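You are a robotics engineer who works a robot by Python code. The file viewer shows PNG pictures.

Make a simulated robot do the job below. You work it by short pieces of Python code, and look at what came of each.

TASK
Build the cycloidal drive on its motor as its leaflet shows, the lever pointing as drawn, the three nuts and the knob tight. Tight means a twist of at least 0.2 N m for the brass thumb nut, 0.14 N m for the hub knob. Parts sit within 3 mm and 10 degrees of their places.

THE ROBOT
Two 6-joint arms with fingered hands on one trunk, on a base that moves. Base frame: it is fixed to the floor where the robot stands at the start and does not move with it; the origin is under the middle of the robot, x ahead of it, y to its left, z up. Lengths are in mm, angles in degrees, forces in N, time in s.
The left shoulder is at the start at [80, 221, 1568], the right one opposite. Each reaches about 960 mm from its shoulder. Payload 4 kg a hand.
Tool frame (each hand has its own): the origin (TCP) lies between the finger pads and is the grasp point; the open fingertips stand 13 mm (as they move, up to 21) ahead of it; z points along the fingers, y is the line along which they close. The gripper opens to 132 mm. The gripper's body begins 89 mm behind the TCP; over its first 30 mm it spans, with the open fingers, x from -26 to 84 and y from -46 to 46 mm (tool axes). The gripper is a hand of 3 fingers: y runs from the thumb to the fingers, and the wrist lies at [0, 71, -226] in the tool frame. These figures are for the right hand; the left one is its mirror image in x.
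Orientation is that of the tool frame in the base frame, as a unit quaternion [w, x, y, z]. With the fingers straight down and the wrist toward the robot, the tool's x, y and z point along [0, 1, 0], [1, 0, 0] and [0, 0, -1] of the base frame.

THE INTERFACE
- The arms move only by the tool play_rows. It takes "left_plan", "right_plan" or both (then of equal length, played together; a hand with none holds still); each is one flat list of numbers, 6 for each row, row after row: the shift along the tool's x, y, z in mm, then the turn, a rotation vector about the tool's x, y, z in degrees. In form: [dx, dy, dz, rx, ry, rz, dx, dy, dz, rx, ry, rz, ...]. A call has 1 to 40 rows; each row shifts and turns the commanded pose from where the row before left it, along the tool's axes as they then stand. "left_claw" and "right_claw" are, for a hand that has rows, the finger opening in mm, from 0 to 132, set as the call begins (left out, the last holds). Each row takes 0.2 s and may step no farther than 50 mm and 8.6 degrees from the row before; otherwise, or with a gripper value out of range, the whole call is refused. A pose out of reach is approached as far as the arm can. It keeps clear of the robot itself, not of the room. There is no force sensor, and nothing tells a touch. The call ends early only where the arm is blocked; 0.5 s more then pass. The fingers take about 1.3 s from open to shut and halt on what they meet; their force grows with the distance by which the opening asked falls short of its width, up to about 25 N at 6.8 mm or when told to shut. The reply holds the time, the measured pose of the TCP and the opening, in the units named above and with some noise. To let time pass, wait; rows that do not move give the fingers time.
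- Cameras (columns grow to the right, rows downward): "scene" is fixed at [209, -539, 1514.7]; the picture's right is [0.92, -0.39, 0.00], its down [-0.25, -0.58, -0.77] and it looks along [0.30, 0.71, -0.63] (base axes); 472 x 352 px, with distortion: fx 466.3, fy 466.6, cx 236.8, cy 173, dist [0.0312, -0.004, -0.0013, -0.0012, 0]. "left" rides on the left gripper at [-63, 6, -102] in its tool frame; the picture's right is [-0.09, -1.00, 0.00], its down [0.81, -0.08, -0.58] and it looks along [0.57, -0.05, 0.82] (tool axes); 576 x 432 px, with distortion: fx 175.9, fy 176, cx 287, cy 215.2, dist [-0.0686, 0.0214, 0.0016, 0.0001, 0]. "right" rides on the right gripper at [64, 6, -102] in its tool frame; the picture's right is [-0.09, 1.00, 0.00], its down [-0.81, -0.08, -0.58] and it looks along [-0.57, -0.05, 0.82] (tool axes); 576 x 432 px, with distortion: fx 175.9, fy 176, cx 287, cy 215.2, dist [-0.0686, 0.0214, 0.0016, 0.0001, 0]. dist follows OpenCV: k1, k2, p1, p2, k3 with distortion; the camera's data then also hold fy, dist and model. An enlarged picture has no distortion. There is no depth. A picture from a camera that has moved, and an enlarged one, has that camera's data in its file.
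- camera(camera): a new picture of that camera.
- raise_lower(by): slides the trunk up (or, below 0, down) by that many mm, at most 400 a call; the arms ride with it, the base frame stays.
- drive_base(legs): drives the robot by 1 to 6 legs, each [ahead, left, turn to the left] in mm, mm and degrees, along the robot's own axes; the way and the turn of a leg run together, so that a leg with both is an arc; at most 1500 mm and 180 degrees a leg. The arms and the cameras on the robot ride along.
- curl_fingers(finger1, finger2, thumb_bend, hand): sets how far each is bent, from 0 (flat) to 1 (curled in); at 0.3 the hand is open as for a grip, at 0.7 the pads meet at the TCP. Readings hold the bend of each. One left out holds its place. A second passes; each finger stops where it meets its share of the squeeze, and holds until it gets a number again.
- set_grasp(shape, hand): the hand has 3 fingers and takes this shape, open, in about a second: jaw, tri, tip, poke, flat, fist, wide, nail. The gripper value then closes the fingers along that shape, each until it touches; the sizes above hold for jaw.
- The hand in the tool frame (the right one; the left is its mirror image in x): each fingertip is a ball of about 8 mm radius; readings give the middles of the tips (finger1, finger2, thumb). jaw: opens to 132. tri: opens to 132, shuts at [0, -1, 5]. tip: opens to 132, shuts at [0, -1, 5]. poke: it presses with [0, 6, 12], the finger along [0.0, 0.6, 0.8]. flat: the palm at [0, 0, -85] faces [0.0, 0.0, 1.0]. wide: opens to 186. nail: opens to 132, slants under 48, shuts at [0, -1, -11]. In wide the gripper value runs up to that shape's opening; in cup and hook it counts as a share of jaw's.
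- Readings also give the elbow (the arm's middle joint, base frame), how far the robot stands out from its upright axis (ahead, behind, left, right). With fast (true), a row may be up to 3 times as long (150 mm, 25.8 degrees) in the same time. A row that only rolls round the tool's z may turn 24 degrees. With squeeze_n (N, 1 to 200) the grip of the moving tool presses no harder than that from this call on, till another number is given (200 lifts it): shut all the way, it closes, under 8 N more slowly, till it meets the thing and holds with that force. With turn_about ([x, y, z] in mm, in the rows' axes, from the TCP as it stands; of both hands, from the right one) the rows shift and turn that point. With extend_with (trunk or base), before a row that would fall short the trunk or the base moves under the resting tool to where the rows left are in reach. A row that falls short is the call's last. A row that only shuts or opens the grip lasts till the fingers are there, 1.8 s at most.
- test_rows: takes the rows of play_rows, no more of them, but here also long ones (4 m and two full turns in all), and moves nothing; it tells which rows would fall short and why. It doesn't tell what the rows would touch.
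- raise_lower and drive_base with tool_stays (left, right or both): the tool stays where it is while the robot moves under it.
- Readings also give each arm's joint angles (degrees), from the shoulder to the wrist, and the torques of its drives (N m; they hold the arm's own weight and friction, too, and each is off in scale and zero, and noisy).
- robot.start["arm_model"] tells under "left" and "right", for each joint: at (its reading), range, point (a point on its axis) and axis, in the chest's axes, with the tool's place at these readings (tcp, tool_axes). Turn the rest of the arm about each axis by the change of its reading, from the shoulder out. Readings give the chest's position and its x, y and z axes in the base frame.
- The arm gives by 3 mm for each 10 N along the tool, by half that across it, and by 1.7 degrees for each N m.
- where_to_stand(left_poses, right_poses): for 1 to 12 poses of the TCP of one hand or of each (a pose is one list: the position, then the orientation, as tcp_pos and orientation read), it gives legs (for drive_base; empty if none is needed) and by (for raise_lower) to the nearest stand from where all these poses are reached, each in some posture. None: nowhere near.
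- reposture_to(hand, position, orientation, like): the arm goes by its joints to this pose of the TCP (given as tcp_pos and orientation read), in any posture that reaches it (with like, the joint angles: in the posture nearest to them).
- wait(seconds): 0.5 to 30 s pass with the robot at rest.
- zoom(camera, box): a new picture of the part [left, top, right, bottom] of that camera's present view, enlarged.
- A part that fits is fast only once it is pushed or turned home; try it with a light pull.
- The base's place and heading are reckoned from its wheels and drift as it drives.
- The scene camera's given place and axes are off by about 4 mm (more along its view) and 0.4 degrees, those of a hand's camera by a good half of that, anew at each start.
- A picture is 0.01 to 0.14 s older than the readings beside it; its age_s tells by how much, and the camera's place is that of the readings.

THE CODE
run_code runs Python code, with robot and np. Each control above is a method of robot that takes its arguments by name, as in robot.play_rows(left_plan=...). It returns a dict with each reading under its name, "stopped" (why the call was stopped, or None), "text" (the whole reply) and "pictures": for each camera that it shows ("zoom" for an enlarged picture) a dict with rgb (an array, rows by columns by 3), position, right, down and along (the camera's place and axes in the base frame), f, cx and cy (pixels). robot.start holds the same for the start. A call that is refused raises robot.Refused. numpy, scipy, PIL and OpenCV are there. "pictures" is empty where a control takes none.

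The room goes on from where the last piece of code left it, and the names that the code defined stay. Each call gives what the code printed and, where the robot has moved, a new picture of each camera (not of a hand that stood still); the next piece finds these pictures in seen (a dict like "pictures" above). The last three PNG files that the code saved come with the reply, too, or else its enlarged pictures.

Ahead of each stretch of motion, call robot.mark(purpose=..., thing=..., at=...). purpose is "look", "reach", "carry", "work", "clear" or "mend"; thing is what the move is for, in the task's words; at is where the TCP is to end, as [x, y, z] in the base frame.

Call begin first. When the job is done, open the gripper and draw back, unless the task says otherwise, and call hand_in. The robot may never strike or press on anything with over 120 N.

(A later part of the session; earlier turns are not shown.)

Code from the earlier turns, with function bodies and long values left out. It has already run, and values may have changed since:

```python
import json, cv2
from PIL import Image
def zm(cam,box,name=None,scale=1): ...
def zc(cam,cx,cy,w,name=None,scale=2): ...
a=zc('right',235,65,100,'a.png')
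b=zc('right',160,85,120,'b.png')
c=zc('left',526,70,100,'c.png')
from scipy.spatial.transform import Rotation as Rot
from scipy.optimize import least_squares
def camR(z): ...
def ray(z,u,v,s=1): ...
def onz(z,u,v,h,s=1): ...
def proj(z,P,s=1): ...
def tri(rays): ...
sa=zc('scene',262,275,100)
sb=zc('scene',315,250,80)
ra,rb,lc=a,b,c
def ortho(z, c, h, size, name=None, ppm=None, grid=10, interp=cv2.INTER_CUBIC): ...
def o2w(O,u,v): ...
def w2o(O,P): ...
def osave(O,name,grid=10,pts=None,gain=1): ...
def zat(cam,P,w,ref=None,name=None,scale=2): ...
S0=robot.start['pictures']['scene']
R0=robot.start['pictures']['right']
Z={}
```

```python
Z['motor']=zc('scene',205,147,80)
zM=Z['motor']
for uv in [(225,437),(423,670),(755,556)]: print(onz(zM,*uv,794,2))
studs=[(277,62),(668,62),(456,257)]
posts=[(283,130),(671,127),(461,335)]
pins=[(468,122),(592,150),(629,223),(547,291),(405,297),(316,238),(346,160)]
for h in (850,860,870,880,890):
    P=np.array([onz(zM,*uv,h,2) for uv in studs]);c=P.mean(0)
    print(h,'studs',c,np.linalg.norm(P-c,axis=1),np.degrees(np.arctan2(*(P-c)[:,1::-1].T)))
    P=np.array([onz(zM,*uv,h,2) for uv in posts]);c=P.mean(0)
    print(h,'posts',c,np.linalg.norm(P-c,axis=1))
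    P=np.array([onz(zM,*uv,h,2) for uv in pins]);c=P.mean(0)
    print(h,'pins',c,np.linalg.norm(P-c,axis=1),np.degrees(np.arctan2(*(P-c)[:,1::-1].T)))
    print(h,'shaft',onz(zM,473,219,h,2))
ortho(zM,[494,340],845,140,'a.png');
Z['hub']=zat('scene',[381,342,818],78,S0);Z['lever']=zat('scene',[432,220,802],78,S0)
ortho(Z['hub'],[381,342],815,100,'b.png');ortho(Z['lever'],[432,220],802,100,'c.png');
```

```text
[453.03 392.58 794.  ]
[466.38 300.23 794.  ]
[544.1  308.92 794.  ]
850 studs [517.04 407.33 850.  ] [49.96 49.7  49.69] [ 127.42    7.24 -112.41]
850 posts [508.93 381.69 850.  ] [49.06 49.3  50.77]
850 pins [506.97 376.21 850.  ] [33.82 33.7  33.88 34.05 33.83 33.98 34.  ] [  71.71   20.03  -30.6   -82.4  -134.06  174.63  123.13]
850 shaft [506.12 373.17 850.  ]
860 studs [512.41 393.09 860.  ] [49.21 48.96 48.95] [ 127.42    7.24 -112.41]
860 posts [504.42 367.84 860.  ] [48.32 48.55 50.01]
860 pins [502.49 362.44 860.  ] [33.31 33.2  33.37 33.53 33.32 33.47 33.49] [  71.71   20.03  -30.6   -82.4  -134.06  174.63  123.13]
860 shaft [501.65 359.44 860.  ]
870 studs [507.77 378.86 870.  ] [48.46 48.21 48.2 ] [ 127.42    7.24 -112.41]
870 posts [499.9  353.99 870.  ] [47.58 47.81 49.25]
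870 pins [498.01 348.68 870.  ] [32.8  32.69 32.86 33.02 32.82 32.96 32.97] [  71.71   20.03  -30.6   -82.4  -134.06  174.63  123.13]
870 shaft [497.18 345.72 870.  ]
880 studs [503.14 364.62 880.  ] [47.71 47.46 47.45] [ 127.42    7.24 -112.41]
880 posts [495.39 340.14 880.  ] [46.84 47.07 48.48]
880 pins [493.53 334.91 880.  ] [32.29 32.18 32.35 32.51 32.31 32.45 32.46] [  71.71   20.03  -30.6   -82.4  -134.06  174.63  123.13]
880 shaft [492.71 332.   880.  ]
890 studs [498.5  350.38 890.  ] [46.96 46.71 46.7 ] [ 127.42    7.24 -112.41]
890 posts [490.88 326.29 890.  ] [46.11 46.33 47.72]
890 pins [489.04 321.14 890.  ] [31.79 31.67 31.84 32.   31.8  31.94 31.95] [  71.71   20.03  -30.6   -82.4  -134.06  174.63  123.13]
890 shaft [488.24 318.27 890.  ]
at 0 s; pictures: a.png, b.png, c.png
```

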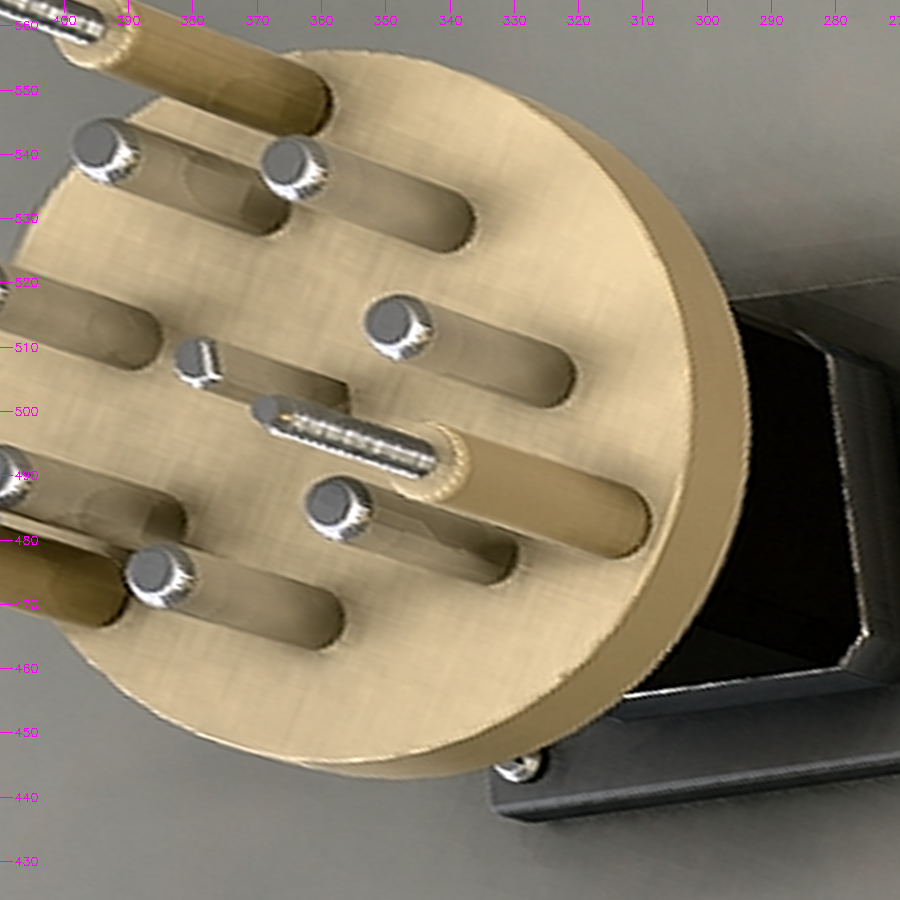

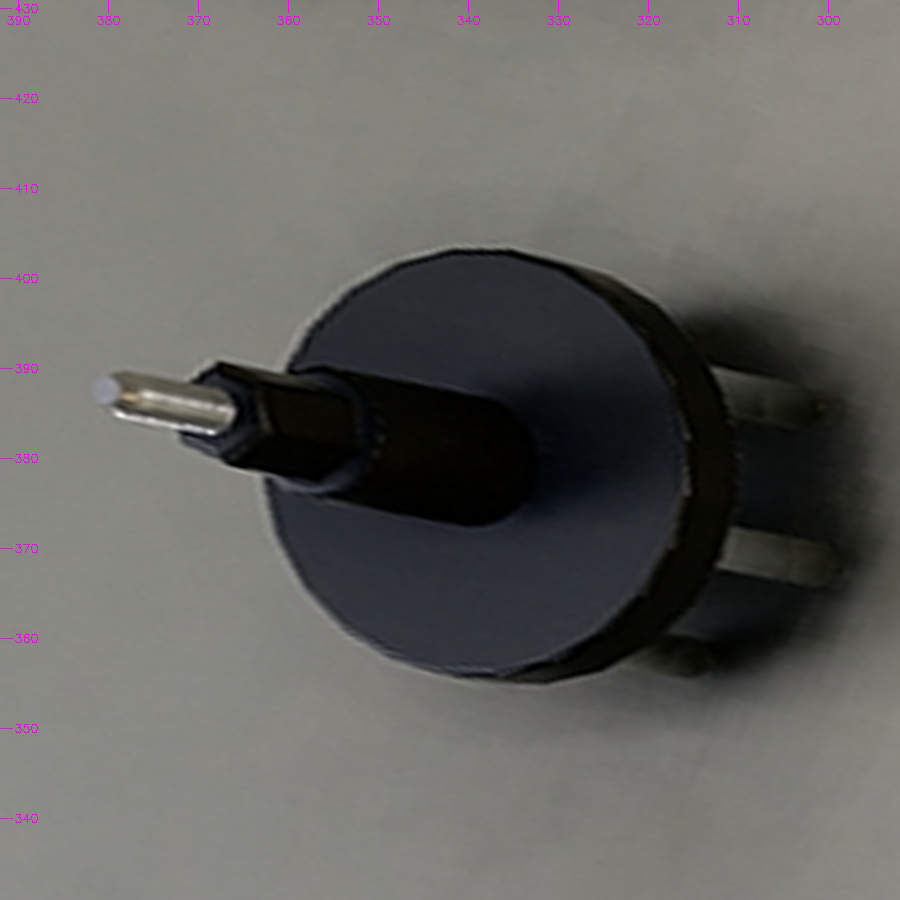

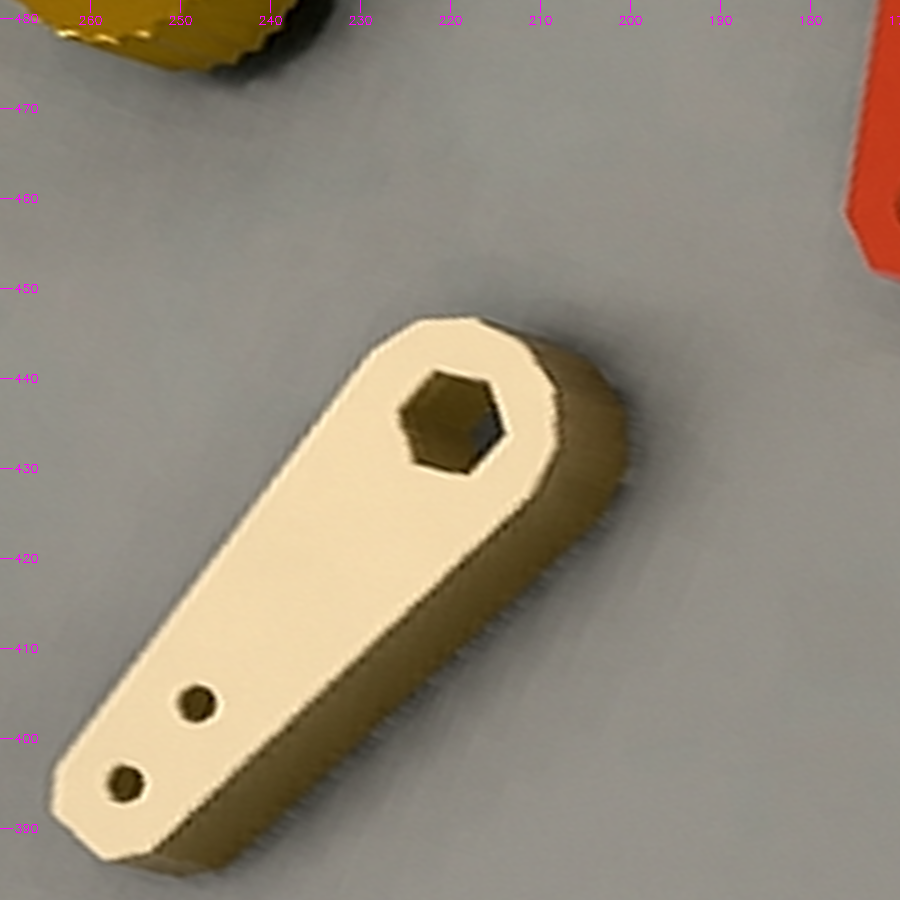

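```python
a=zc('scene',452,165,78,'a.png')
b=zc('right',185,215,96,'b.png')
c=zc('right',400,195,96,'c.png')
for uv in [(252,152),(382,252),(441,213)]: print(onz(S0,*uv,794))
for uv in [(83,91),(252,350),(472,245),(265,57)]: print('table',onz(S0,*uv,794))
```

```text
Traceback (most recent call last):
  File "code10", line 2, in <module>
    a=zc('scene',452,165,78,'a.png')
  File "code2", line 12, in zc
    return zm(cam,[cx-w/2,cy-h/2,cx+w/2,cy+h/2],name,scale)
  File "code2", line 3, in zm
    r=robot.zoom(camera=cam,box=box)
Refused: 491.0 is not a number from 0 to 472
at 0 s; pictures: none, as the robot has not moved
```

```python
a=zc('scene',432,165,78,'a.png')
b=zc('right',185,215,96,'b.png')
c=zc('right',400,195,96,'c.png')
for uv in [(252,152),(382,252),(441,213)]: print(onz(S0,*uv,794))
for uv in [(83,91),(252,350),(472,245),(265,57)]: print('table',onz(S0,*uv,794))
```

```text
[617.83 334.44 794.  ]
[721.56 -73.75 794.  ]
[908.77 -30.58 794.  ]
table [266.   820.37 794.  ]
table [ 392.77 -166.5   794.  ]
table [ 901.52 -128.37  794.  ]
table [885.49 819.65 794.  ]
at 0 s; pictures: a.png, b.png, c.png
```

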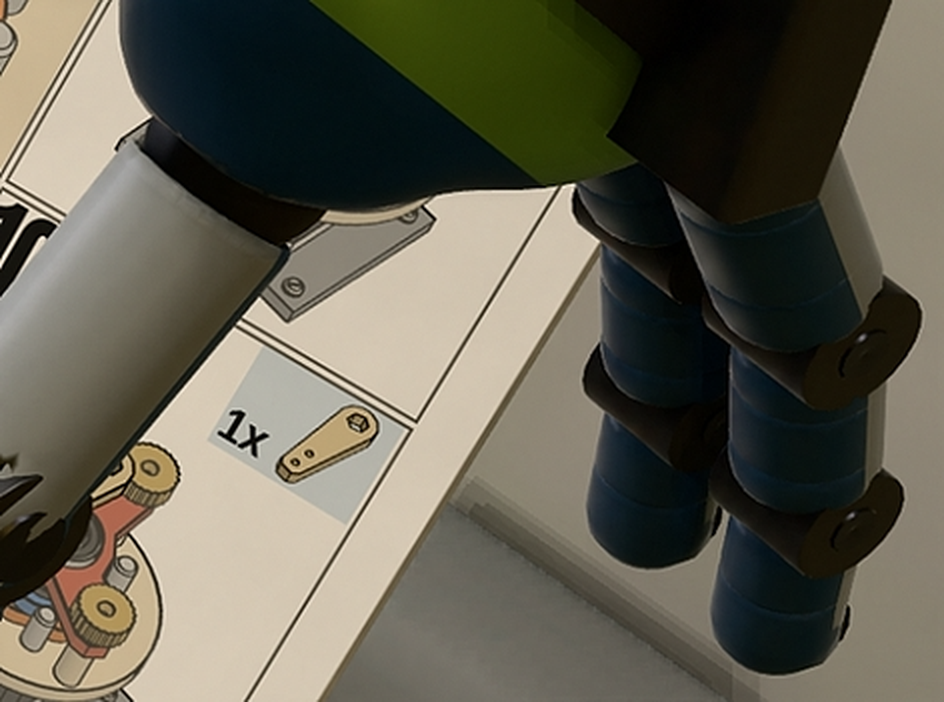

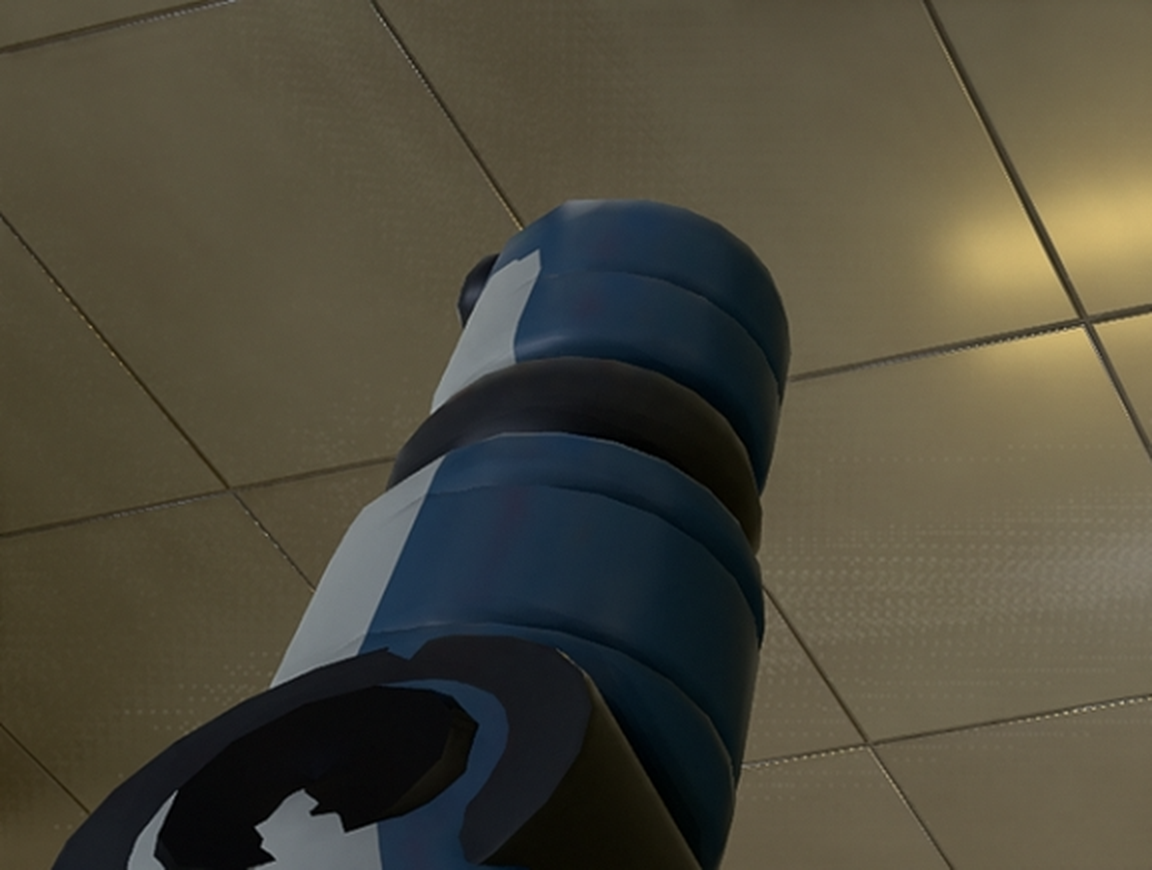

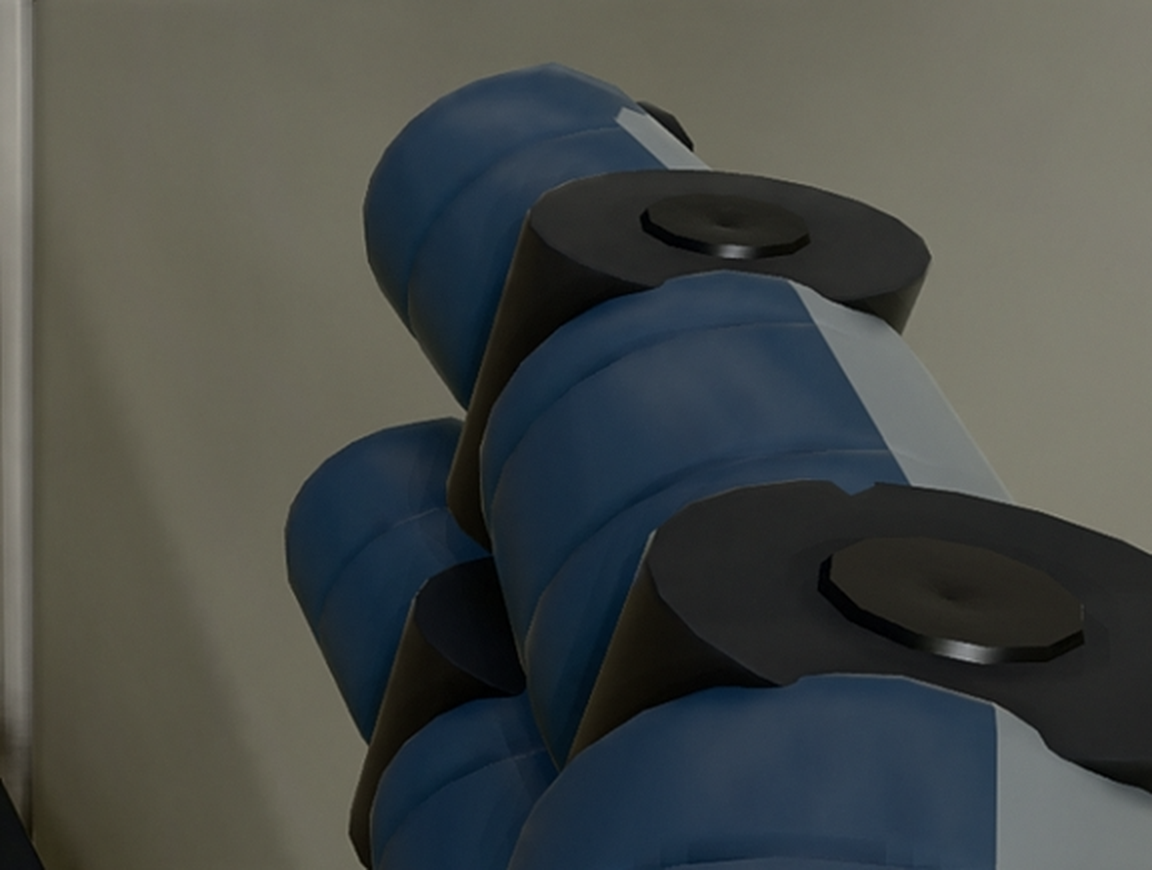

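```python
AM=robot.start['arm_model']
def fk(hand,q,chest=None,axes=None):
    m=AM[hand]; R=np.eye(3); t=np.zeros(3); pts=[]
    for i in range(7):
        ax=np.array(m['axis'][i]);p=np.array(m['point'][i])
        pts.append(R@p+t)
        if np.linalg.norm(ax)<.5: continue
        Ri=Rot.from_rotvec(ax/np.linalg.norm(ax)*np.radians(q[i]-m['at'][i])).as_matrix()
        t=t+R@(p-Ri@p); R=R@Ri
    C=np.array(robot.start['chest position'] if chest is None else chest); A=np.array(robot.start['chest axes'] if axes is None else axes).T
    return C+A@(R@np.array(m['tcp'])+t), A@R@np.array(m['tool_axes']).T, [C+A@p for p in pts]
def q2R(q): return Rot.from_quat([q[1],q[2],q[3],q[0]]).as_matrix()
def R2q(R):
    q=Rot.from_matrix(R).as_quat(); return [float(q[3]),float(q[0]),float(q[1]),float(q[2])]
def Rz(a): return Rot.from_euler('z',a,degrees=True).as_matrix()
RD=np.array([[0,1,0],[1,0,0],[0,0,-1.]]).T
def Rdown(yaw): return Rz(yaw)@RD   # yaw = heading of tool +y (thumb -> fingers)
idx=[0,1,3,4,5,6]
def ik(hand,p,R,q0,chest=None):
    rng=np.array(AM[hand]['range'])[idx]
    def f(x):
        q=np.zeros(7);q[idx]=x;pp,RR,_=fk(hand,q,chest)
        return np.r_[(pp-p)/3,np.degrees(Rot.from_matrix(RR@R.T).as_rotvec())]
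    x0=np.clip(np.array(q0)[idx],rng[:,0]+.01,rng[:,1]-.01)
    s=least_squares(f,x0,bounds=(rng[:,0],rng[:,1]),max_nfev=40)
    q=np.zeros(7);q[idx]=s.x
    return q,np.linalg.norm(s.fun)
for h in('left','right'):
    p,R,pts=fk(h,AM[h]['at']);print(p,R,np.array(pts), (np.array(pts)-p)@R)
def yawscan(hand,p,chest=None,step=20):
    out=[]
    for sgn in(1,-1):
        q=np.array(AM[hand]['at'])
        for y in np.arange(0,221,step)*sgn:
            q,e=ik(hand,np.array(p,float),Rdown(y),q,chest)
            out.append((y,e,q.copy()))
    out.sort(key=lambda t:t[0]); return out
for h in('left','right'):
    print(h,'motor')
    for y,e,q in yawscan(h,[498,350,880]): print(y,round(e,1),q.round(0))
```

```text
[ 685.53  441.74 1047.3 ] [[-0.04  0.89  0.45]
 [ 0.99 -0.04  0.16]
 [ 0.16  0.45 -0.88]] [[  80.3   219.87 1671.97]
 [  80.3   219.9  1568.37]
 [ 143.06  240.14 1477.21]
 [ 318.84  296.6  1286.8 ]
 [ 425.63  330.98 1257.97]
 [ 646.3   402.   1277.08]
 [ 630.55  412.55 1209.73]] [[ -92.18 -247.38 -857.93]
 [-109.15 -294.3  -767.13]
 [-106.65 -280.49 -655.5 ]
 [ -89.2  -212.4  -399.77]
 [ -64.29 -131.7  -320.5 ]
 [   0.09   70.71 -225.65]
 [   0.06   25.75 -172.04]]
[ 661.72 -154.66 1045.41] [[-0.  1.  0.]
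 [ 1.  0.  0.]
 [ 0.  0. -1.]] [[  80.29 -221.73 1671.98]
 [  80.3  -221.8  1568.37]
 [ 173.16 -212.24 1505.61]
 [ 410.93 -187.72 1390.59]
 [ 507.49 -177.77 1327.32]
 [ 731.98 -154.71 1271.15]
 [ 687.08 -154.74 1217.42]] [[ -67.01 -580.19 -627.74]
 [ -67.08 -580.4  -524.14]
 [ -57.53 -487.65 -461.19]
 [ -33.03 -250.11 -345.69]
 [ -23.09 -153.67 -282.22]
 [  -0.05   70.71 -225.6 ]
 [  -0.08   25.7  -171.96]]
left motor
-220 45.0 [   2.   -8.    0.   76.  -41.  -13. -172.]
-200 31.9 [   5.   -5.    0.   80.  -25.  -29. -172.]
-180 17.1 [  10.   -2.    0.   82.  -15.  -38. -172.]
-160 1.4 [  16.   -1.    0.   82.   -6.  -42. -172.]
-140 0.0 [  13.    0.    0.   81.  -23.  -47. -142.]
-120 0.0 [  10.    3.    0.   78.  -35.  -58. -117.]
-100 0.0 [  8.   6.   0.  74. -40. -71. -98.]
-80 0.0 [  8.  10.   0.  69. -40. -83. -82.]
-60 0.0 [  9.  15.   0.  63. -37. -94. -66.]
-40 0.0 [  10.   19.    0.   57.  -30. -102.  -50.]
-20 0.0 [  12.   22.    0.   52.  -21. -108.  -33.]
0 0.0 [  15.   24.    0.   48.  -10. -112.  -15.]
0 0.0 [  15.   24.    0.   48.  -10. -112.  -15.]
20 0.0 [  18.   25.    0.   47.    2. -112.    2.]
40 0.0 [  20.   24.    0.   49.   13. -111.   20.]
60 0.0 [  23.   21.    0.   53.   24. -107.   37.]
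80 0.0 [  25.   18.    0.   59.   32. -100.   54.]
100 0.0 [ 26.  14.   0.  65.  38. -91.  70.]
120 0.0 [ 27.   9.   0.  70.  41. -80.  86.]
140 0.0 [ 26.   5.   0.  75.  39. -67. 103.]
160 0.0 [ 24.   2.   0.  79.  33. -55. 123.]
180 0.0 [ 21.  -0.   0.  82.  19. -45. 151.]
200 5.7 [ 20.  -1.   0.  82.   8. -41. 172.]
220 21.3 [ 26.  -3.   0.  82.  17. -36. 172.]
right motor
-220 30.5 [-58.  48.   0.  12. 135.  54. 124.]
-200 26.8 [-58.  47.   0.  12. 128.  45. 112.]
-180 23.3 [-57.  47.   0.  12. 123.  35.  99.]
-160 20.4 [-56.  46.   0.  12. 123.  23.  83.]
-140 20.9 [-52.  47.   0.   8.  17.  -5. 172.]
-120 18.3 [-53.  46.   0.  12.  23. -10. 152.]
-100 19.5 [-52.  46.   0.  12.  54. -19. 106.]
-80 22.0 [-51.  46.   0.  12.  57. -30.  86.]
-60 25.4 [-50.  47.   0.  12.  54. -41.  72.]
-40 29.1 [-50.  48.   0.  12.  48. -51.  60.]
-20 32.7 [-50.  48.   0.  12.  40. -59.  48.]
0 35.8 [-51.  49.   0.  12.  31. -66.  36.]
0 35.8 [-51.  49.   0.  12.  31. -66.  36.]
20 38.2 [-52.  49.   0.  12.  20. -71.  23.]
40 39.5 [-53.  50.   0.  12.   8. -74.  10.]
60 39.8 [-54.  50.   0.  12.  -4. -74.  -4.]
80 38.8 [-56.  50.   0.  12. -16. -72. -18.]
100 36.8 [-57.  49.   0.  12. -27. -68. -31.]
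120 34.0 [-58.  49.   0.  12. -37. -62. -44.]
140 30.5 [-58.  48.   0.  12. -45. -54. -56.]
160 26.8 [-58.  47.   0.  12. -52. -45. -68.]
180 23.3 [-57.  47.   0.  12. -57. -35. -81.]
200 20.4 [-56.  46.   0.  12. -57. -23. -97.]
220 18.6 [ -55.   46.    0.   12.  -41.  -13. -128.]
at 0 s; pictures: none, as the robot has not moved
```

```python
def mont(Os,name,cols=3,gain=1):
    ims=[]
    for O in Os:
        osave(O,'_t.jpg',5,O.get('pts'),O.get('gain',gain)); ims.append(np.array(Image.open('_t.jpg')))
    while len(ims)%cols: ims.append(ims[0]*0)
    Image.fromarray(np.vstack([np.hstack(ims[i:i+cols]) for i in range(0,len(ims),cols)])).save(name)
Z['cams']=sb
Z['bearing']=zat('scene',[405,98,802],78,S0);Z['nut3']=zat('scene',[487,250,808],78,S0)
Os=[ortho(sb,[612.6,-14.9],802,32,ppm=15),ortho(sb,[622.8,-76],802,32,ppm=15),ortho(zM,[498.6,350.6],866.5,32,ppm=15),
    ortho(ra,[612.6,-14.9],802,32,ppm=15),ortho(ra,[622.8,-76],802,32,ppm=15),ortho(zM,[498.6,350.6],849,32,ppm=15)]
mont(Os,'a.png')
Os=[ortho(Z['bearing'],[405,98],802,48,ppm=10),ortho(Z['nut3'],[487,250],808,48,ppm=10),ortho(sb,[598.6,41.5],808,48,ppm=10),
    ortho(sa,[421.6,-22],808,48,ppm=10),ortho(rb,[421.6,-22],808,48,ppm=10),ortho(Z['hub'],[381,342],836,48,ppm=10)]
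Os[2]['gain']=3;Os[5]['gain']=3
mont(Os,'b.png')
# the floor and the robot's base, as the right camera sees them
O=ortho(R0,[200,0],100,1200,'c.png',grid=100)
```

```text
at 0 s; pictures: a.png, b.png, c.png
```

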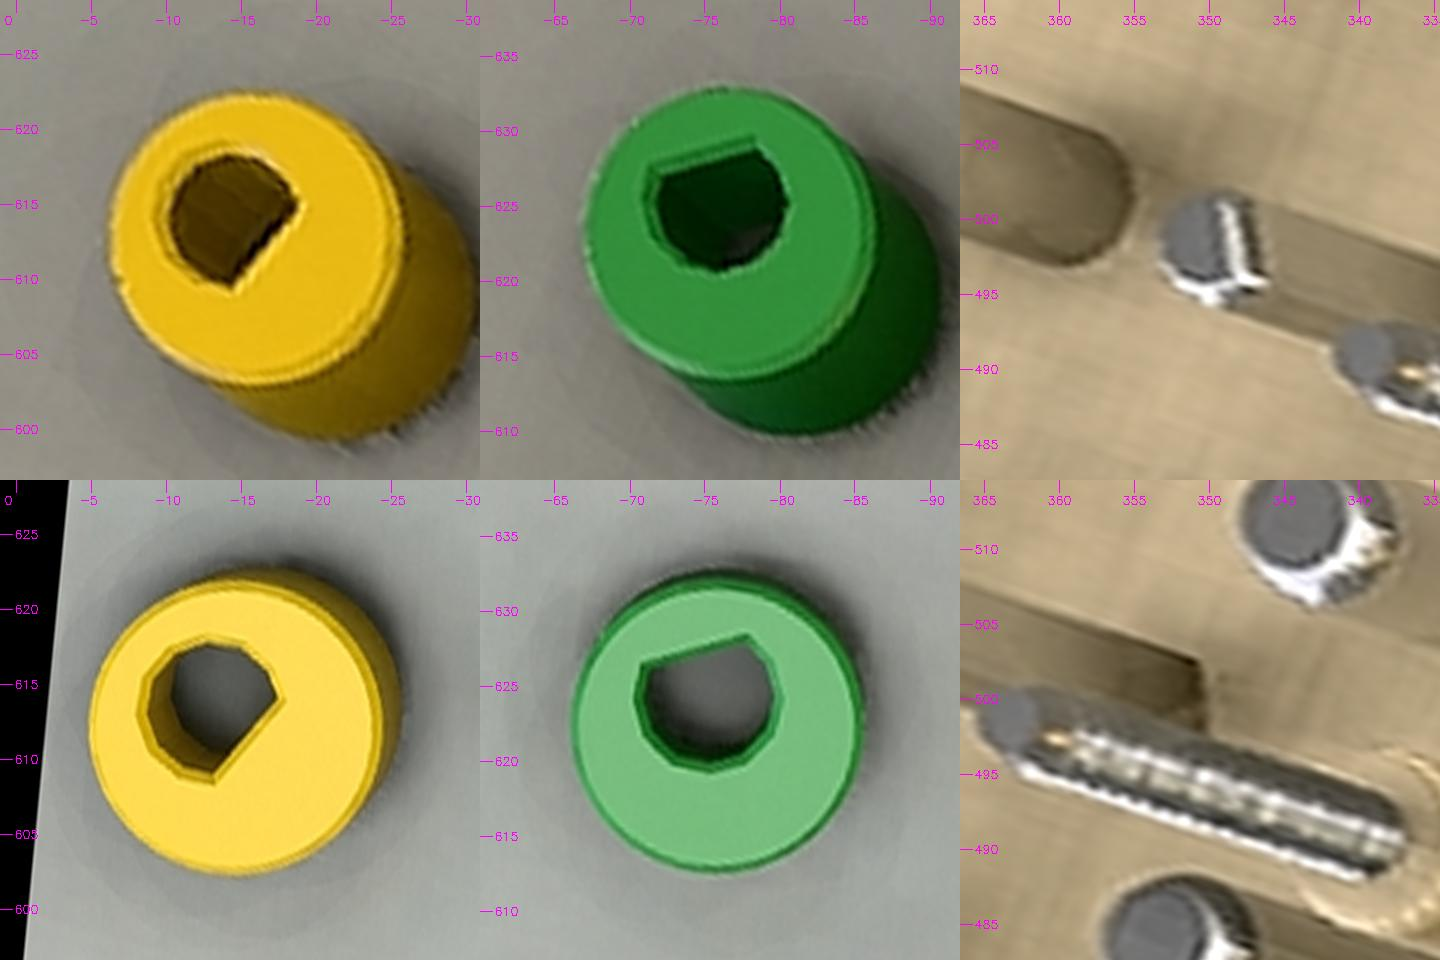

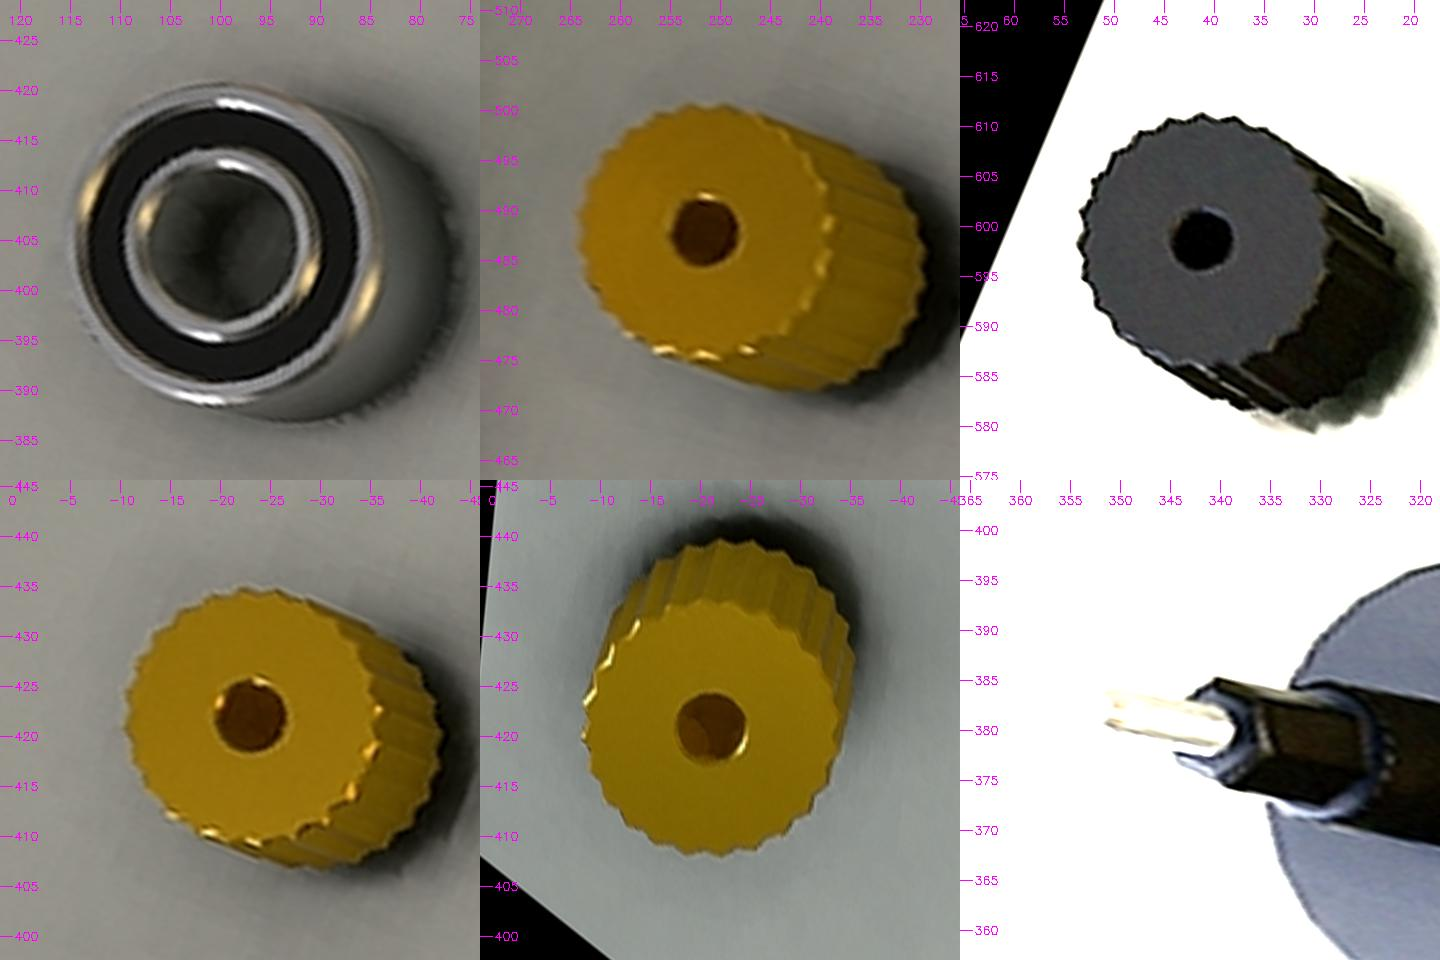

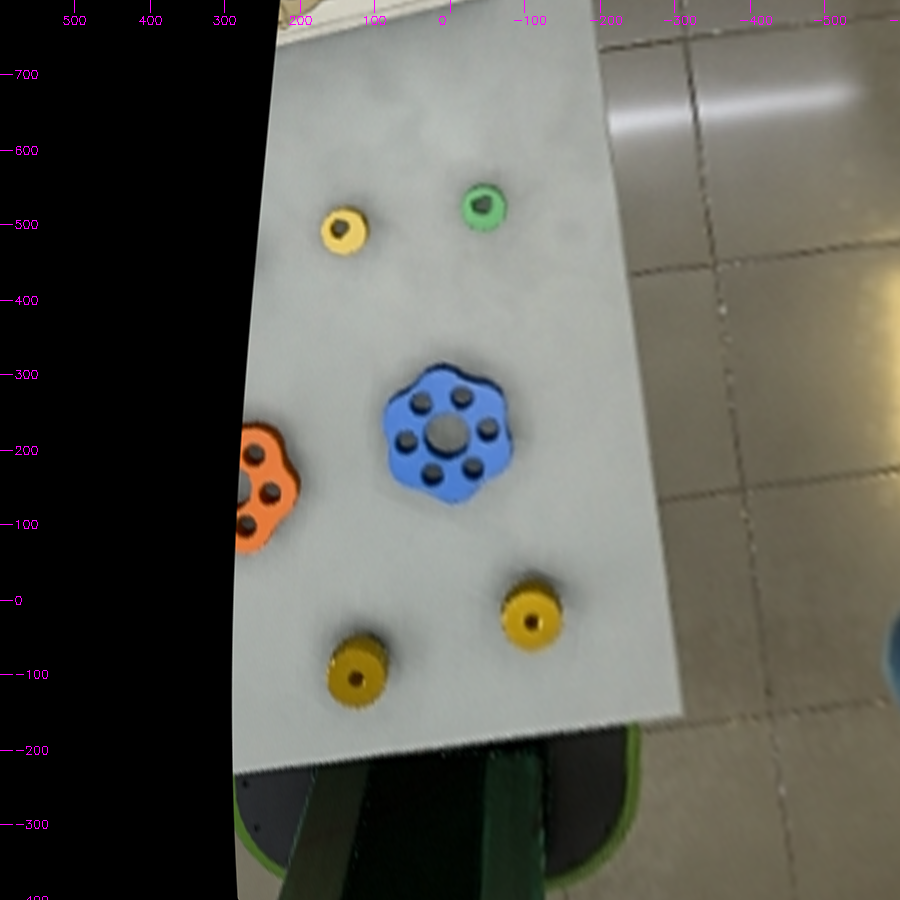

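```python
import time
C0=np.array(robot.start['chest position'])
T=dict(yellow=[612.6,-15,806],green=[623,-76,806],blue=[523,-60,806],orange=[501,33,806],hub=[379,339,826],nut2=[446,-98,808],knob=[598,41,808],lever=[425,230,806],motor=[498,350,870],mhigh=[498,350,935],studF=[545,356,895],studN=[480,307,895])
t0=time.time()
def rng(hand,p,off):
    o=yawscan(hand,p,C0+off,step=15)
    ok=sorted(set(int(y) for y,e,q in o if e<0.3))
    segs=[];
    for y in ok:
        if segs and y-segs[-1][1]<=15: segs[-1][1]=y
        else: segs.append([y,y])
    return segs,round(min(q[3] for y,e,q in o if e<.3)) if ok else None,round(min(q[5] for y,e,q in o if e<.3)) if ok else None
for off in [(70,-100,0),(90,-100,-30),(0,0,-100)]:
    print(off)
    for n,p in T.items(): print('  ',n,rng('left',p,np.array(off)))
print(time.time()-t0)
for uv in [(143,265),(78,140)]: print('leg foot',onz(S0,*uv,0))
```

```text
(70, -100, 0)
   yellow ([], None, None)
   green ([], None, None)
   blue ([[-45, -45], [-15, 150], [210, 210]], 9, -91)
   orange ([[-180, 150]], 46, -103)
   hub ([[-210, -210], [-120, 210]], 65, -111)
   nut2 ([[-210, 135], [210, 210]], 45, -103)
   knob ([[60, 60]], 9, -72)
   lever ([[-150, 195]], 64, -107)
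   motor ([[-135, 195]], 51, -113)
   mhigh ([[-135, -30], [90, 195]], 75, -113)
   studF ([[-135, 195]], 43, -113)
   studN ([[-135, -15], [75, 195]], 73, -113)
(90, -100, -30)
   yellow ([[30, 30]], 12, -85)
   green ([[-105, -105]], 2, -66)
   blue ([[-195, 135]], 47, -107)
   orange ([[-180, 150]], 62, -112)
   hub ([[-120, 15], [75, 210]], 77, -114)
   nut2 ([[-210, 135], [210, 210]], 61, -111)
   knob ([[-180, 165]], 28, -100)
   lever ([[-150, 195]], 75, -114)
   motor ([[-135, -15], [75, 210]], 68, -115)
   mhigh ([[-135, -30], [105, 195]], 86, -114)
   studF ([[-135, -15], [75, 195]], 64, -115)
   studN ([[-135, -30], [90, 195]], 85, -113)
(0, 0, -100)
   yellow ([[75, 75]], 12, -66)
   green ([[-165, -165], [105, 105]], 2, -40)
   blue ([[15, 15]], 12, -91)
   orange ([[-195, 150]], 47, -115)
   hub ([[-150, -45], [90, 195]], 93, -111)
   nut2 ([[-210, 120], [210, 210]], 36, -111)
   knob ([[-90, -90]], 8, -80)
   lever ([[-165, -60], [60, 165]], 84, -111)
   motor ([[-150, -45], [90, 180]], 79, -114)
   mhigh ([[-150, -60], [105, 180]], 92, -115)
   studF ([[-150, -45]], 71, -115)
   studN ([[-150, -60], [90, 180]], 91, -114)
59.28685212135315
leg foot [335.63 761.72   0.  ]
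leg foot [ 218.89 1772.24    0.  ]
at 0 s; pictures: none, as the robot has not moved
```

```python
m=AM['left']; Pt=np.array(m['point']); Ax=np.array(m['axis']); at=np.array(m['at'])
L1=np.linalg.norm(Pt[3]-Pt[1]); L2=np.linalg.norm(Pt[5]-Pt[3])
def elev(v): return np.degrees(np.arctan2(v[2],np.hypot(v[0],v[1])))
e1,e2,e4=elev(Pt[3]-Pt[1]),elev(Pt[5]-Pt[3]),elev(-Ax[4])
print(L1,L2,e1,e2,e4)
TA=np.array(m['tool_axes']).T; a7=-TA.T@Ax[6]; Wt=TA.T@(Pt[5]-np.array(m['tcp'])); print(a7,Wt)
def aik(p,R,chest):
    S=np.array(chest)+Pt[1]; W=np.array(p)+R@Wt; v=W-S; d=np.linalg.norm(v)
    if d>L1+L2-1: return None
    az=np.degrees(np.arctan2(v[1],v[0])); ev=elev(v)
    a=np.degrees(np.arccos((L1**2+d*d-L2**2)/(2*L1*d))); b=np.degrees(np.arccos((L2**2+d*d-L1**2)/(2*L2*d)))
    E1=ev-a;E2=ev+b
    q1=at[1]+E1-e1; q3=at[3]+(E2-E1)-(e2-e1)
    q=at.copy();q[0]=az;q[1]=q1;q[3]=q3
    Rs=Rot.from_rotvec(Ax[0]*np.radians(q[0]-at[0])).as_matrix()@Rot.from_rotvec(Ax[1]*np.radians(q1-at[1]+q3-at[3])).as_matrix()
    # wrist: R = Rs*R4(q4-at4)*R5(q5-at5)*R6(q6-at6)*TA
    f=Ax[4]/np.linalg.norm(Ax[4]); n=Rot.from_rotvec(f*np.radians(-at[4])).apply(Ax[5]); n-=f*(n@f); n/=np.linalg.norm(n)
    B=np.c_[f,n,np.cross(f,n)]
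    W0=B@Rot.from_euler('XYX',at[4:7],degrees=True).as_matrix()@B.T
    M=B.T@(Rs.T@R@TA.T@W0)@B
    e=Rot.from_matrix(M).as_euler('XYX',degrees=True)
    e=np.array([(e[0]+360)%360-180,-e[1],(e[2]+360)%360-180])
    q[4:7]=e; return q
print(aik(*fk('left',at)[:2],C0),at)
print(aik([498,350,880],Rdown(120),C0))
RG=np.array(m['range'])
def okq(q,mg=1): return q is not None and all(RG[i,0]+mg<=q[i]<=RG[i,1]-mg for i in idx) and q[3]>24
def rng(p,off):
    ok=[y for y in range(-180,181,5) if okq(aik(p,Rdown(y),C0+off))]
    segs=[]
    for y in ok:
        if segs and y-segs[-1][1]<=5: segs[-1][1]=y
        else: segs.append([y,y])
    return segs
for off in [(0,0,19),(0,0,-130),(0,-100,19),(0,-100,-90),(40,-100,19),(40,-100,-60),(70,-130,19),(70,-130,-30)]:
    print(off)
    for n,p in T.items(): print('  ',n,rng(p,np.array(off)))
```

```text
376.90599623778877 344.1452745571265 -48.11468742975266 -1.3986312904921179 4.933668307533504
[-0.   -0.64  0.77] [   0.09   70.71 -225.65]
[  17.83   35.68    0.     58.75  -12.73 -104.22  -16.58] [  17.83   35.89    0.     58.83  -12.7  -104.3   -16.59]
[ 26.58   9.06   0.    70.31  40.62 -79.84  85.85]
(0, 0, 19)
   yellow []
   green []
   blue []
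   orange [[-180, -125], [80, 150], [160, 180]]
   hub [[-180, -165], [-150, 180]]
   nut2 [[-180, -160], [80, 135], [145, 180]]
   knob []
   lever [[-170, 175]]
   motor [[-180, -170], [-155, 180]]
   mhigh [[-180, -170], [-155, -25], [60, 180]]
   studF [[-180, -170], [-155, -20], [55, 180]]
   studN [[-180, -175], [-160, -5], [30, 180]]
(0, 0, -130)
   yellow [[-180, -115], [65, 150], [165, 180]]
   green [[-180, -145], [90, 145], [160, 180]]
   blue [[-180, -55], [-10, 140], [155, 180]]
   orange [[-180, -70], [25, 150], [165, 180]]
   hub [[-180, -165], [-150, -50], [90, 180]]
   nut2 [[-180, -80], [0, 130], [145, 180]]
   knob [[-180, -75], [40, 155], [170, 180]]
   lever [[-170, -60], [65, 175]]
   motor [[-180, -170], [-155, -55], [90, 180]]
   mhigh [[-180, -175], [-150, -70], [105, 180]]
   studF [[-180, -175], [-155, -60], [90, 180]]
   studN [[-180, -175], [-160, -70], [95, 180]]
(0, -100, 19)
   yellow []
   green []
   blue [[-180, -140], [95, 150], [165, 180]]
   orange [[-180, -90], [65, 160], [175, 180]]
   hub [[-180, -150], [-140, 180]]
   nut2 [[-180, -105], [40, 145], [155, 180]]
   knob [[-180, -180], [160, 165], [175, 180]]
   lever [[-180, -170], [-155, 180]]
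   motor [[-180, -160], [-145, -30], [85, 180]]
   mhigh [[-180, -160], [-145, 10], [45, 180]]
   studF [[-180, -160], [-145, -50], [105, 180]]
   studN [[-180, -160], [-145, 180]]
(0, -100, -90)
   yellow [[-180, -100], [70, 160], [175, 180]]
   green [[-180, -130], [90, 155], [170, 180]]
   blue [[-180, 150], [165, 180]]
   orange [[-180, -45], [20, 160], [175, 180]]
   hub [[-180, -150], [-135, -20], [90, 180]]
   nut2 [[-180, -65], [5, 140], [155, 180]]
   knob [[-180, -70], [55, 165], [180, 180]]
   lever [[-180, -170], [-155, -30], [65, 180]]
   motor [[-180, -160], [-140, -25], [85, 180]]
   mhigh [[-180, -160], [-140, -45], [105, 180]]
   studF [[-180, -160], [-145, -25], [80, 180]]
   studN [[-180, -165], [-145, -45], [95, 180]]
(40, -100, 19)
   yellow [[-180, -165], [135, 160], [170, 180]]
   green []
   blue [[-180, -110], [65, 150], [160, 180]]
   orange [[-180, -45], [20, 160], [175, 180]]
   hub [[-180, -145], [-135, 180]]
   nut2 [[-180, -65], [-5, 140], [150, 180]]
   knob [[-180, -130], [110, 165], [175, 180]]
   lever [[-180, -165], [-155, 180]]
   motor [[-180, -155], [-140, 180]]
   mhigh [[-180, -155], [-140, -10], [75, 180]]
   studF [[-180, -160], [-145, -10], [70, 180]]
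   studN [[-180, -160], [-145, 5], [50, 180]]
(40, -100, -60)
   yellow [[-180, -90], [60, 155], [170, 180]]
   green [[-180, -120], [80, 150], [165, 180]]
   blue [[-180, 150], [165, 180]]
   orange [[-180, -25], [0, 160], [175, 180]]
   hub [[-180, -145], [-130, -5], [85, 180]]
   nut2 [[-180, -50], [-15, 140], [155, 180]]
   knob [[-180, -55], [35, 165], [180, 180]]
   lever [[-180, -165], [-155, -15], [55, 180]]
   motor [[-180, -155], [-140, -20], [80, 180]]
   mhigh [[-180, -160], [-140, -40], [105, 180]]
   studF [[-180, -160], [-140, -20], [80, 180]]
   studN [[-180, -160], [-145, -35], [90, 180]]
(70, -130, 19)
   yellow [[-180, -125], [100, 160], [175, 180]]
   green [[-180, -160], [120, 155], [165, 180]]
   blue [[-180, -70], [30, 150], [165, 180]]
   orange [[-180, 165], [175, 180]]
   hub [[-180, -140], [-125, 180]]
   nut2 [[-180, 140], [155, 180]]
   knob [[-180, -100], [85, 170], [180, 180]]
   lever [[-180, -160], [-145, 180]]
   motor [[-180, -150], [-135, 180]]
   mhigh [[-180, -150], [-135, -10], [80, 180]]
   studF [[-180, -155], [-140, 15], [55, 180]]
   studN [[-180, -155], [-140, 5], [60, 180]]
(70, -130, -30)
   yellow [[-180, -80], [55, 160], [175, 180]]
   green [[-180, -110], [70, 155], [165, 180]]
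   blue [[-180, 150], [165, 180]]
   orange [[-180, 165], [175, 180]]
   hub [[-180, -140], [-125, 25], [70, 180]]
   nut2 [[-180, 140], [155, 180]]
   knob [[-180, -45], [30, 165], [180, 180]]
   lever [[-180, -160], [-145, 180]]
   motor [[-180, -150], [-135, 5], [70, 180]]
   mhigh [[-180, -150], [-135, -30], [100, 180]]
   studF [[-180, -155], [-140, 0], [70, 180]]
   studN [[-180, -155], [-140, -25], [90, 180]]
at 0 s; pictures: none, as the robot has not moved
```

```python
L0=robot.start['pictures']['left']
print('bottom-left',tri([ray(S0,252,152),ray(L0,470,9)]))
o,d=ray(L0,135,38)
# plane through scene camera holding the leaflet's left edge
n=np.cross(ray(S0,252,152)[1],ray(S0,297,57)[1]); s=((S0['position']-o)@n)/(d@n); TL=o+s*d; print('top-left',TL)
BL=onz(S0,251.5,152,797);BR=onz(S0,382,251,797)
up=TL-BL;print(BL,BR,np.linalg.norm(up),np.linalg.norm(BR-BL),up@(BR-BL)/np.linalg.norm(up)/np.linalg.norm(BR-BL))
def rect(z,O,ex,ey,w,h,ppm,name):
    jj,ii=np.meshgrid(np.arange(int(w*ppm)),np.arange(int(h*ppm)))
    P=O+np.outer(jj.ravel()/ppm,ex)+np.outer(ii.ravel()/ppm,ey)
    uv=proj(z,P).astype(np.float32)
    im=cv2.remap(z['rgb'],uv[:,0].reshape(jj.shape),uv[:,1].reshape(jj.shape),cv2.INTER_CUBIC)
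    if name: Image.fromarray(im).save(name)
    return im
ex=(BR-BL)/np.linalg.norm(BR-BL); eu=up-ex*(up@ex); eu/=np.linalg.norm(eu)
zl=zc('scene',360,210,78); nn=np.cross(ex,eu); o,d=ray(S0,359.5,209); c=o+d*((BL-o)@nn)/(d@nn)
rect(zl,c-ex*55+eu*55,ex,-eu,110,110,8,'a.png');
```

```text
bottom-left (array([613.48, 325.52, 801.43]), [0.16, 0.16])
top-left [ 762.13  363.21 1062.09]
[614.95 331.31 797.  ] [721.02 -73.51 797.  ] 304.8782671127018 418.4847357224693 0.02112661146758935
at 0 s; pictures: a.png
```

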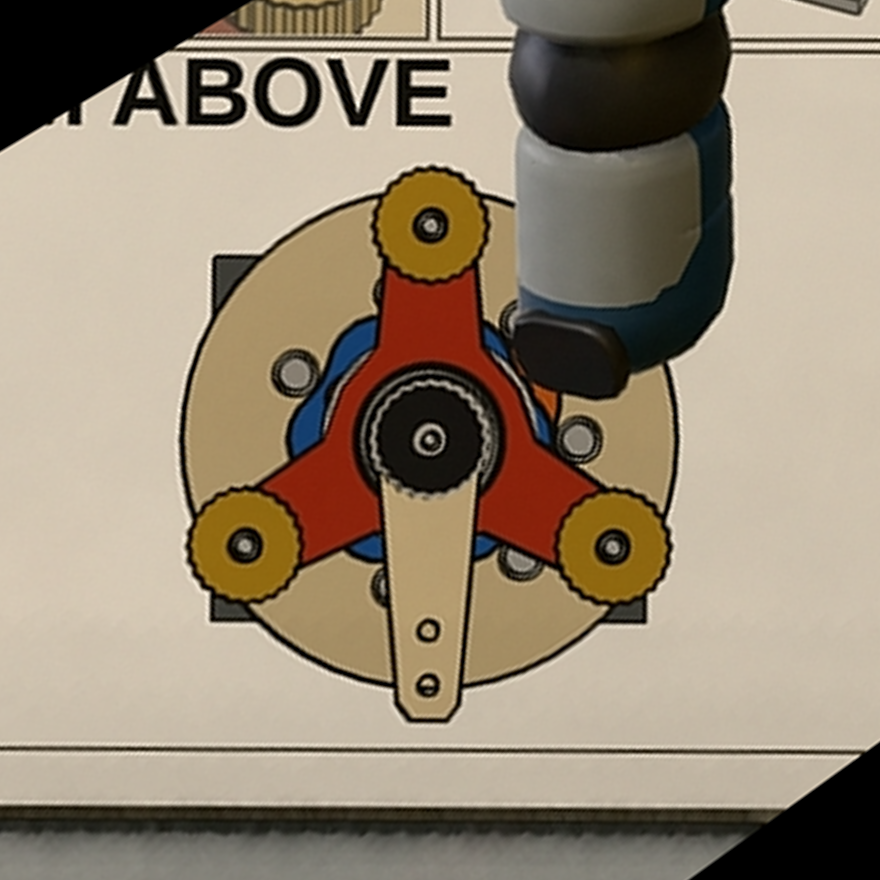

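```python
from scipy.spatial.transform import Slerp
from scipy.interpolate import CubicSpline, PchipInterpolator
class St: pass
G=St(); G.last=robot.start; G.p=np.array(robot.start['left_tcp_pos']); G.R=q2R(robot.start['left_orientation']); G.log=[]
def yawof(R): return np.degrees(np.arctan2(R[1,1],R[0,1]))
def rows_from(poses,p=None,R=None):
    p=G.p if p is None else p; R=G.R if R is None else R; rows=[]
    for pp,RR in poses:
        rows.append(np.r_[R.T@(pp-p),np.degrees(Rot.from_matrix(R.T@RR).as_rotvec())]); p,R=pp,RR
    return np.array(rows)
def show(r):
    p=np.array(r['left_tcp_pos']);R=q2R(r['left_orientation'])
    print('t',r['t'],'stop',r['stopped'],'| tcp',p,'yaw %.2f'%yawof(R),'| err',p-G.p,np.degrees(Rot.from_matrix(R@G.R.T).as_rotvec()),'| w',r['left_width'])
    print('   tips',r['left_fingertips'],'q',r['left_joint angles'],'chest',r['chest position'])
def play(poses,claw=None,quiet=False,**kw):
    rows=rows_from(poses); r=None
    for i in range(0,len(rows),40):
        a=dict(left_plan=[round(float(x),4) for x in rows[i:i+40].ravel()],**kw)
        if claw is not None and i==0: a['left_claw']=claw
        r=robot.play_rows(**a); G.last=r
        G.p,G.R=poses[min(i+39,len(rows)-1)]; G.p=np.array(G.p,float)
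        G.log.append(dict(p=G.p.copy(),R=G.R.copy(),r={k:v for k,v in r.items() if k!='pictures'}))
        if r['stopped']: print('STOPPED',r['text']); break
    if not quiet: show(r)
    return r
def test(poses):
    rows=rows_from(poses)
    r=robot.test_rows(left_plan=[round(float(x),4) for x in rows[:40].ravel()]); print(len(rows),'rows;',r['text'][:600])
def resample(dense,vmax=35,wmax=8,ramp=2,rollmax=None):
    # dense: list of (p,R); gives rows of even pace with a soft start and end
    c=[0]
    for (p0,R0_),(p1,R1) in zip(dense[:-1],dense[1:]):
        c.append(c[-1]+max(np.linalg.norm(p1-p0)/vmax,np.degrees(Rot.from_matrix(R0_.T@R1).magnitude())/wmax,1e-9))
    c=np.array(c); n=max(1,int(np.ceil(c[-1])))
    while True:
        w=np.array([min(1,(i+1)/(ramp+1),(n-i)/(ramp+1)) for i in range(n)])
        if w.max()*c[-1]/w.sum()<=1.0: break
        n+=1
    s=np.minimum(np.cumsum(w)/w.sum()*c[-1],c[-1])
    P=np.array([p for p,R in dense]); sl=Slerp(c,Rot.from_matrix([R for p,R in dense]))
    return [(np.array([np.interp(x,c,P[:,k]) for k in range(3)]),sl(x).as_matrix()) for x in s]
def chest(): return np.array(G.last['chest position'])
def check(poses,ch=None):
    qs=[aik(p,R,chest() if ch is None else ch) for p,R in poses]
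    if any(q is None for q in qs): print('OUT OF REACH at',[i for i,q in enumerate(qs) if q is None]); return False
    qs=np.array(qs); print(len(qs),'rows; q min',qs.min(0).round(0),'max',qs.max(0).round(0),'jump',np.abs(np.diff(qs,axis=0)).max().round(0) if len(qs)>1 else 0)
    return all(okq(q,0) for q in qs)
pT=np.array([470,230,950.]); RT=Rdown(120)
q0=aik(G.p,G.R,C0); q1=aik(pT,RT,C0); print(q0,q1)
pa,Ra,_=fk('left',q0); pb,Rb,_=fk('left',q1)
dense=[]
for s in np.linspace(0,1,101):
    p,R,_=fk('left',q0+(q1-q0)*s)
    R=Rot.from_rotvec(Rot.from_matrix(G.R@Ra.T).as_rotvec()*(1-s)+Rot.from_matrix(RT@Rb.T).as_rotvec()*s).as_matrix()@R
    ctrl=np.array([540,440,1030.]); p=(1-s)**2*G.p+2*s*(1-s)*ctrl+s*s*pT
    dense.append((p,R))
poses=resample(dense); print(check(poses)); test(poses)
for p,R in poses[::2]: print(p,'finger',p+R@[0,60,5],'cam',p+R@[-84,6,-102])
```

```text
[  17.85   36.65    0.     56.7   -12.73 -103.4   -16.31] [ 11.38  -3.31   0.    96.66  38.08 -80.95 106.71]
18 rows; q min [  11.   -3.    0.   60.  -12. -106.  -14.] max [ 19.  35.   0.  99.  38. -81. 107.] jump 8.0
True
18 rows; every row is in reach
left fingertips at the last pose, as now bent (base frame): [[442.0, 300.0, 945.0], [421.0, 288.0, 945.0], [506.0, 165.0, 946.0]]
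[ 682.16  443.04 1044.29] finger [ 737.48  443.99 1068.04] cam [ 647.56  342.19 1122.57]
[ 650.45  438.72 1039.83] finger [ 701.83  451.82 1068.34] cam [ 629.83  335.06 1119.35]
[ 615.57  427.08 1032.51] finger [ 659.17  454.4  1063.77] cam [ 614.13  326.12 1117.96]
[ 584.    408.77 1023.17] finger [ 617.13  448.78 1053.61] cam [ 602.18  318.04 1117.69]
[ 555.57  384.19 1011.92] finger [ 576.38  434.21 1038.18] cam [ 591.82  311.35 1116.2 ]
[530.1  353.7  998.88] finger [ 537.67  410.17 1018.32] cam [ 581.35  305.59 1110.93]
[507.45 317.63 984.15] finger [501.68 376.53 995.25] cam [ 569.57  299.43 1099.5 ]
[487.46 276.31 967.83] finger [468.98 333.55 970.35] cam [ 555.79  290.79 1080.15]
[472.74 238.05 953.07] finger [444.56 291.12 949.2 ] cam [ 542.58  279.92 1057.31]
at 0 s; pictures: scene
```

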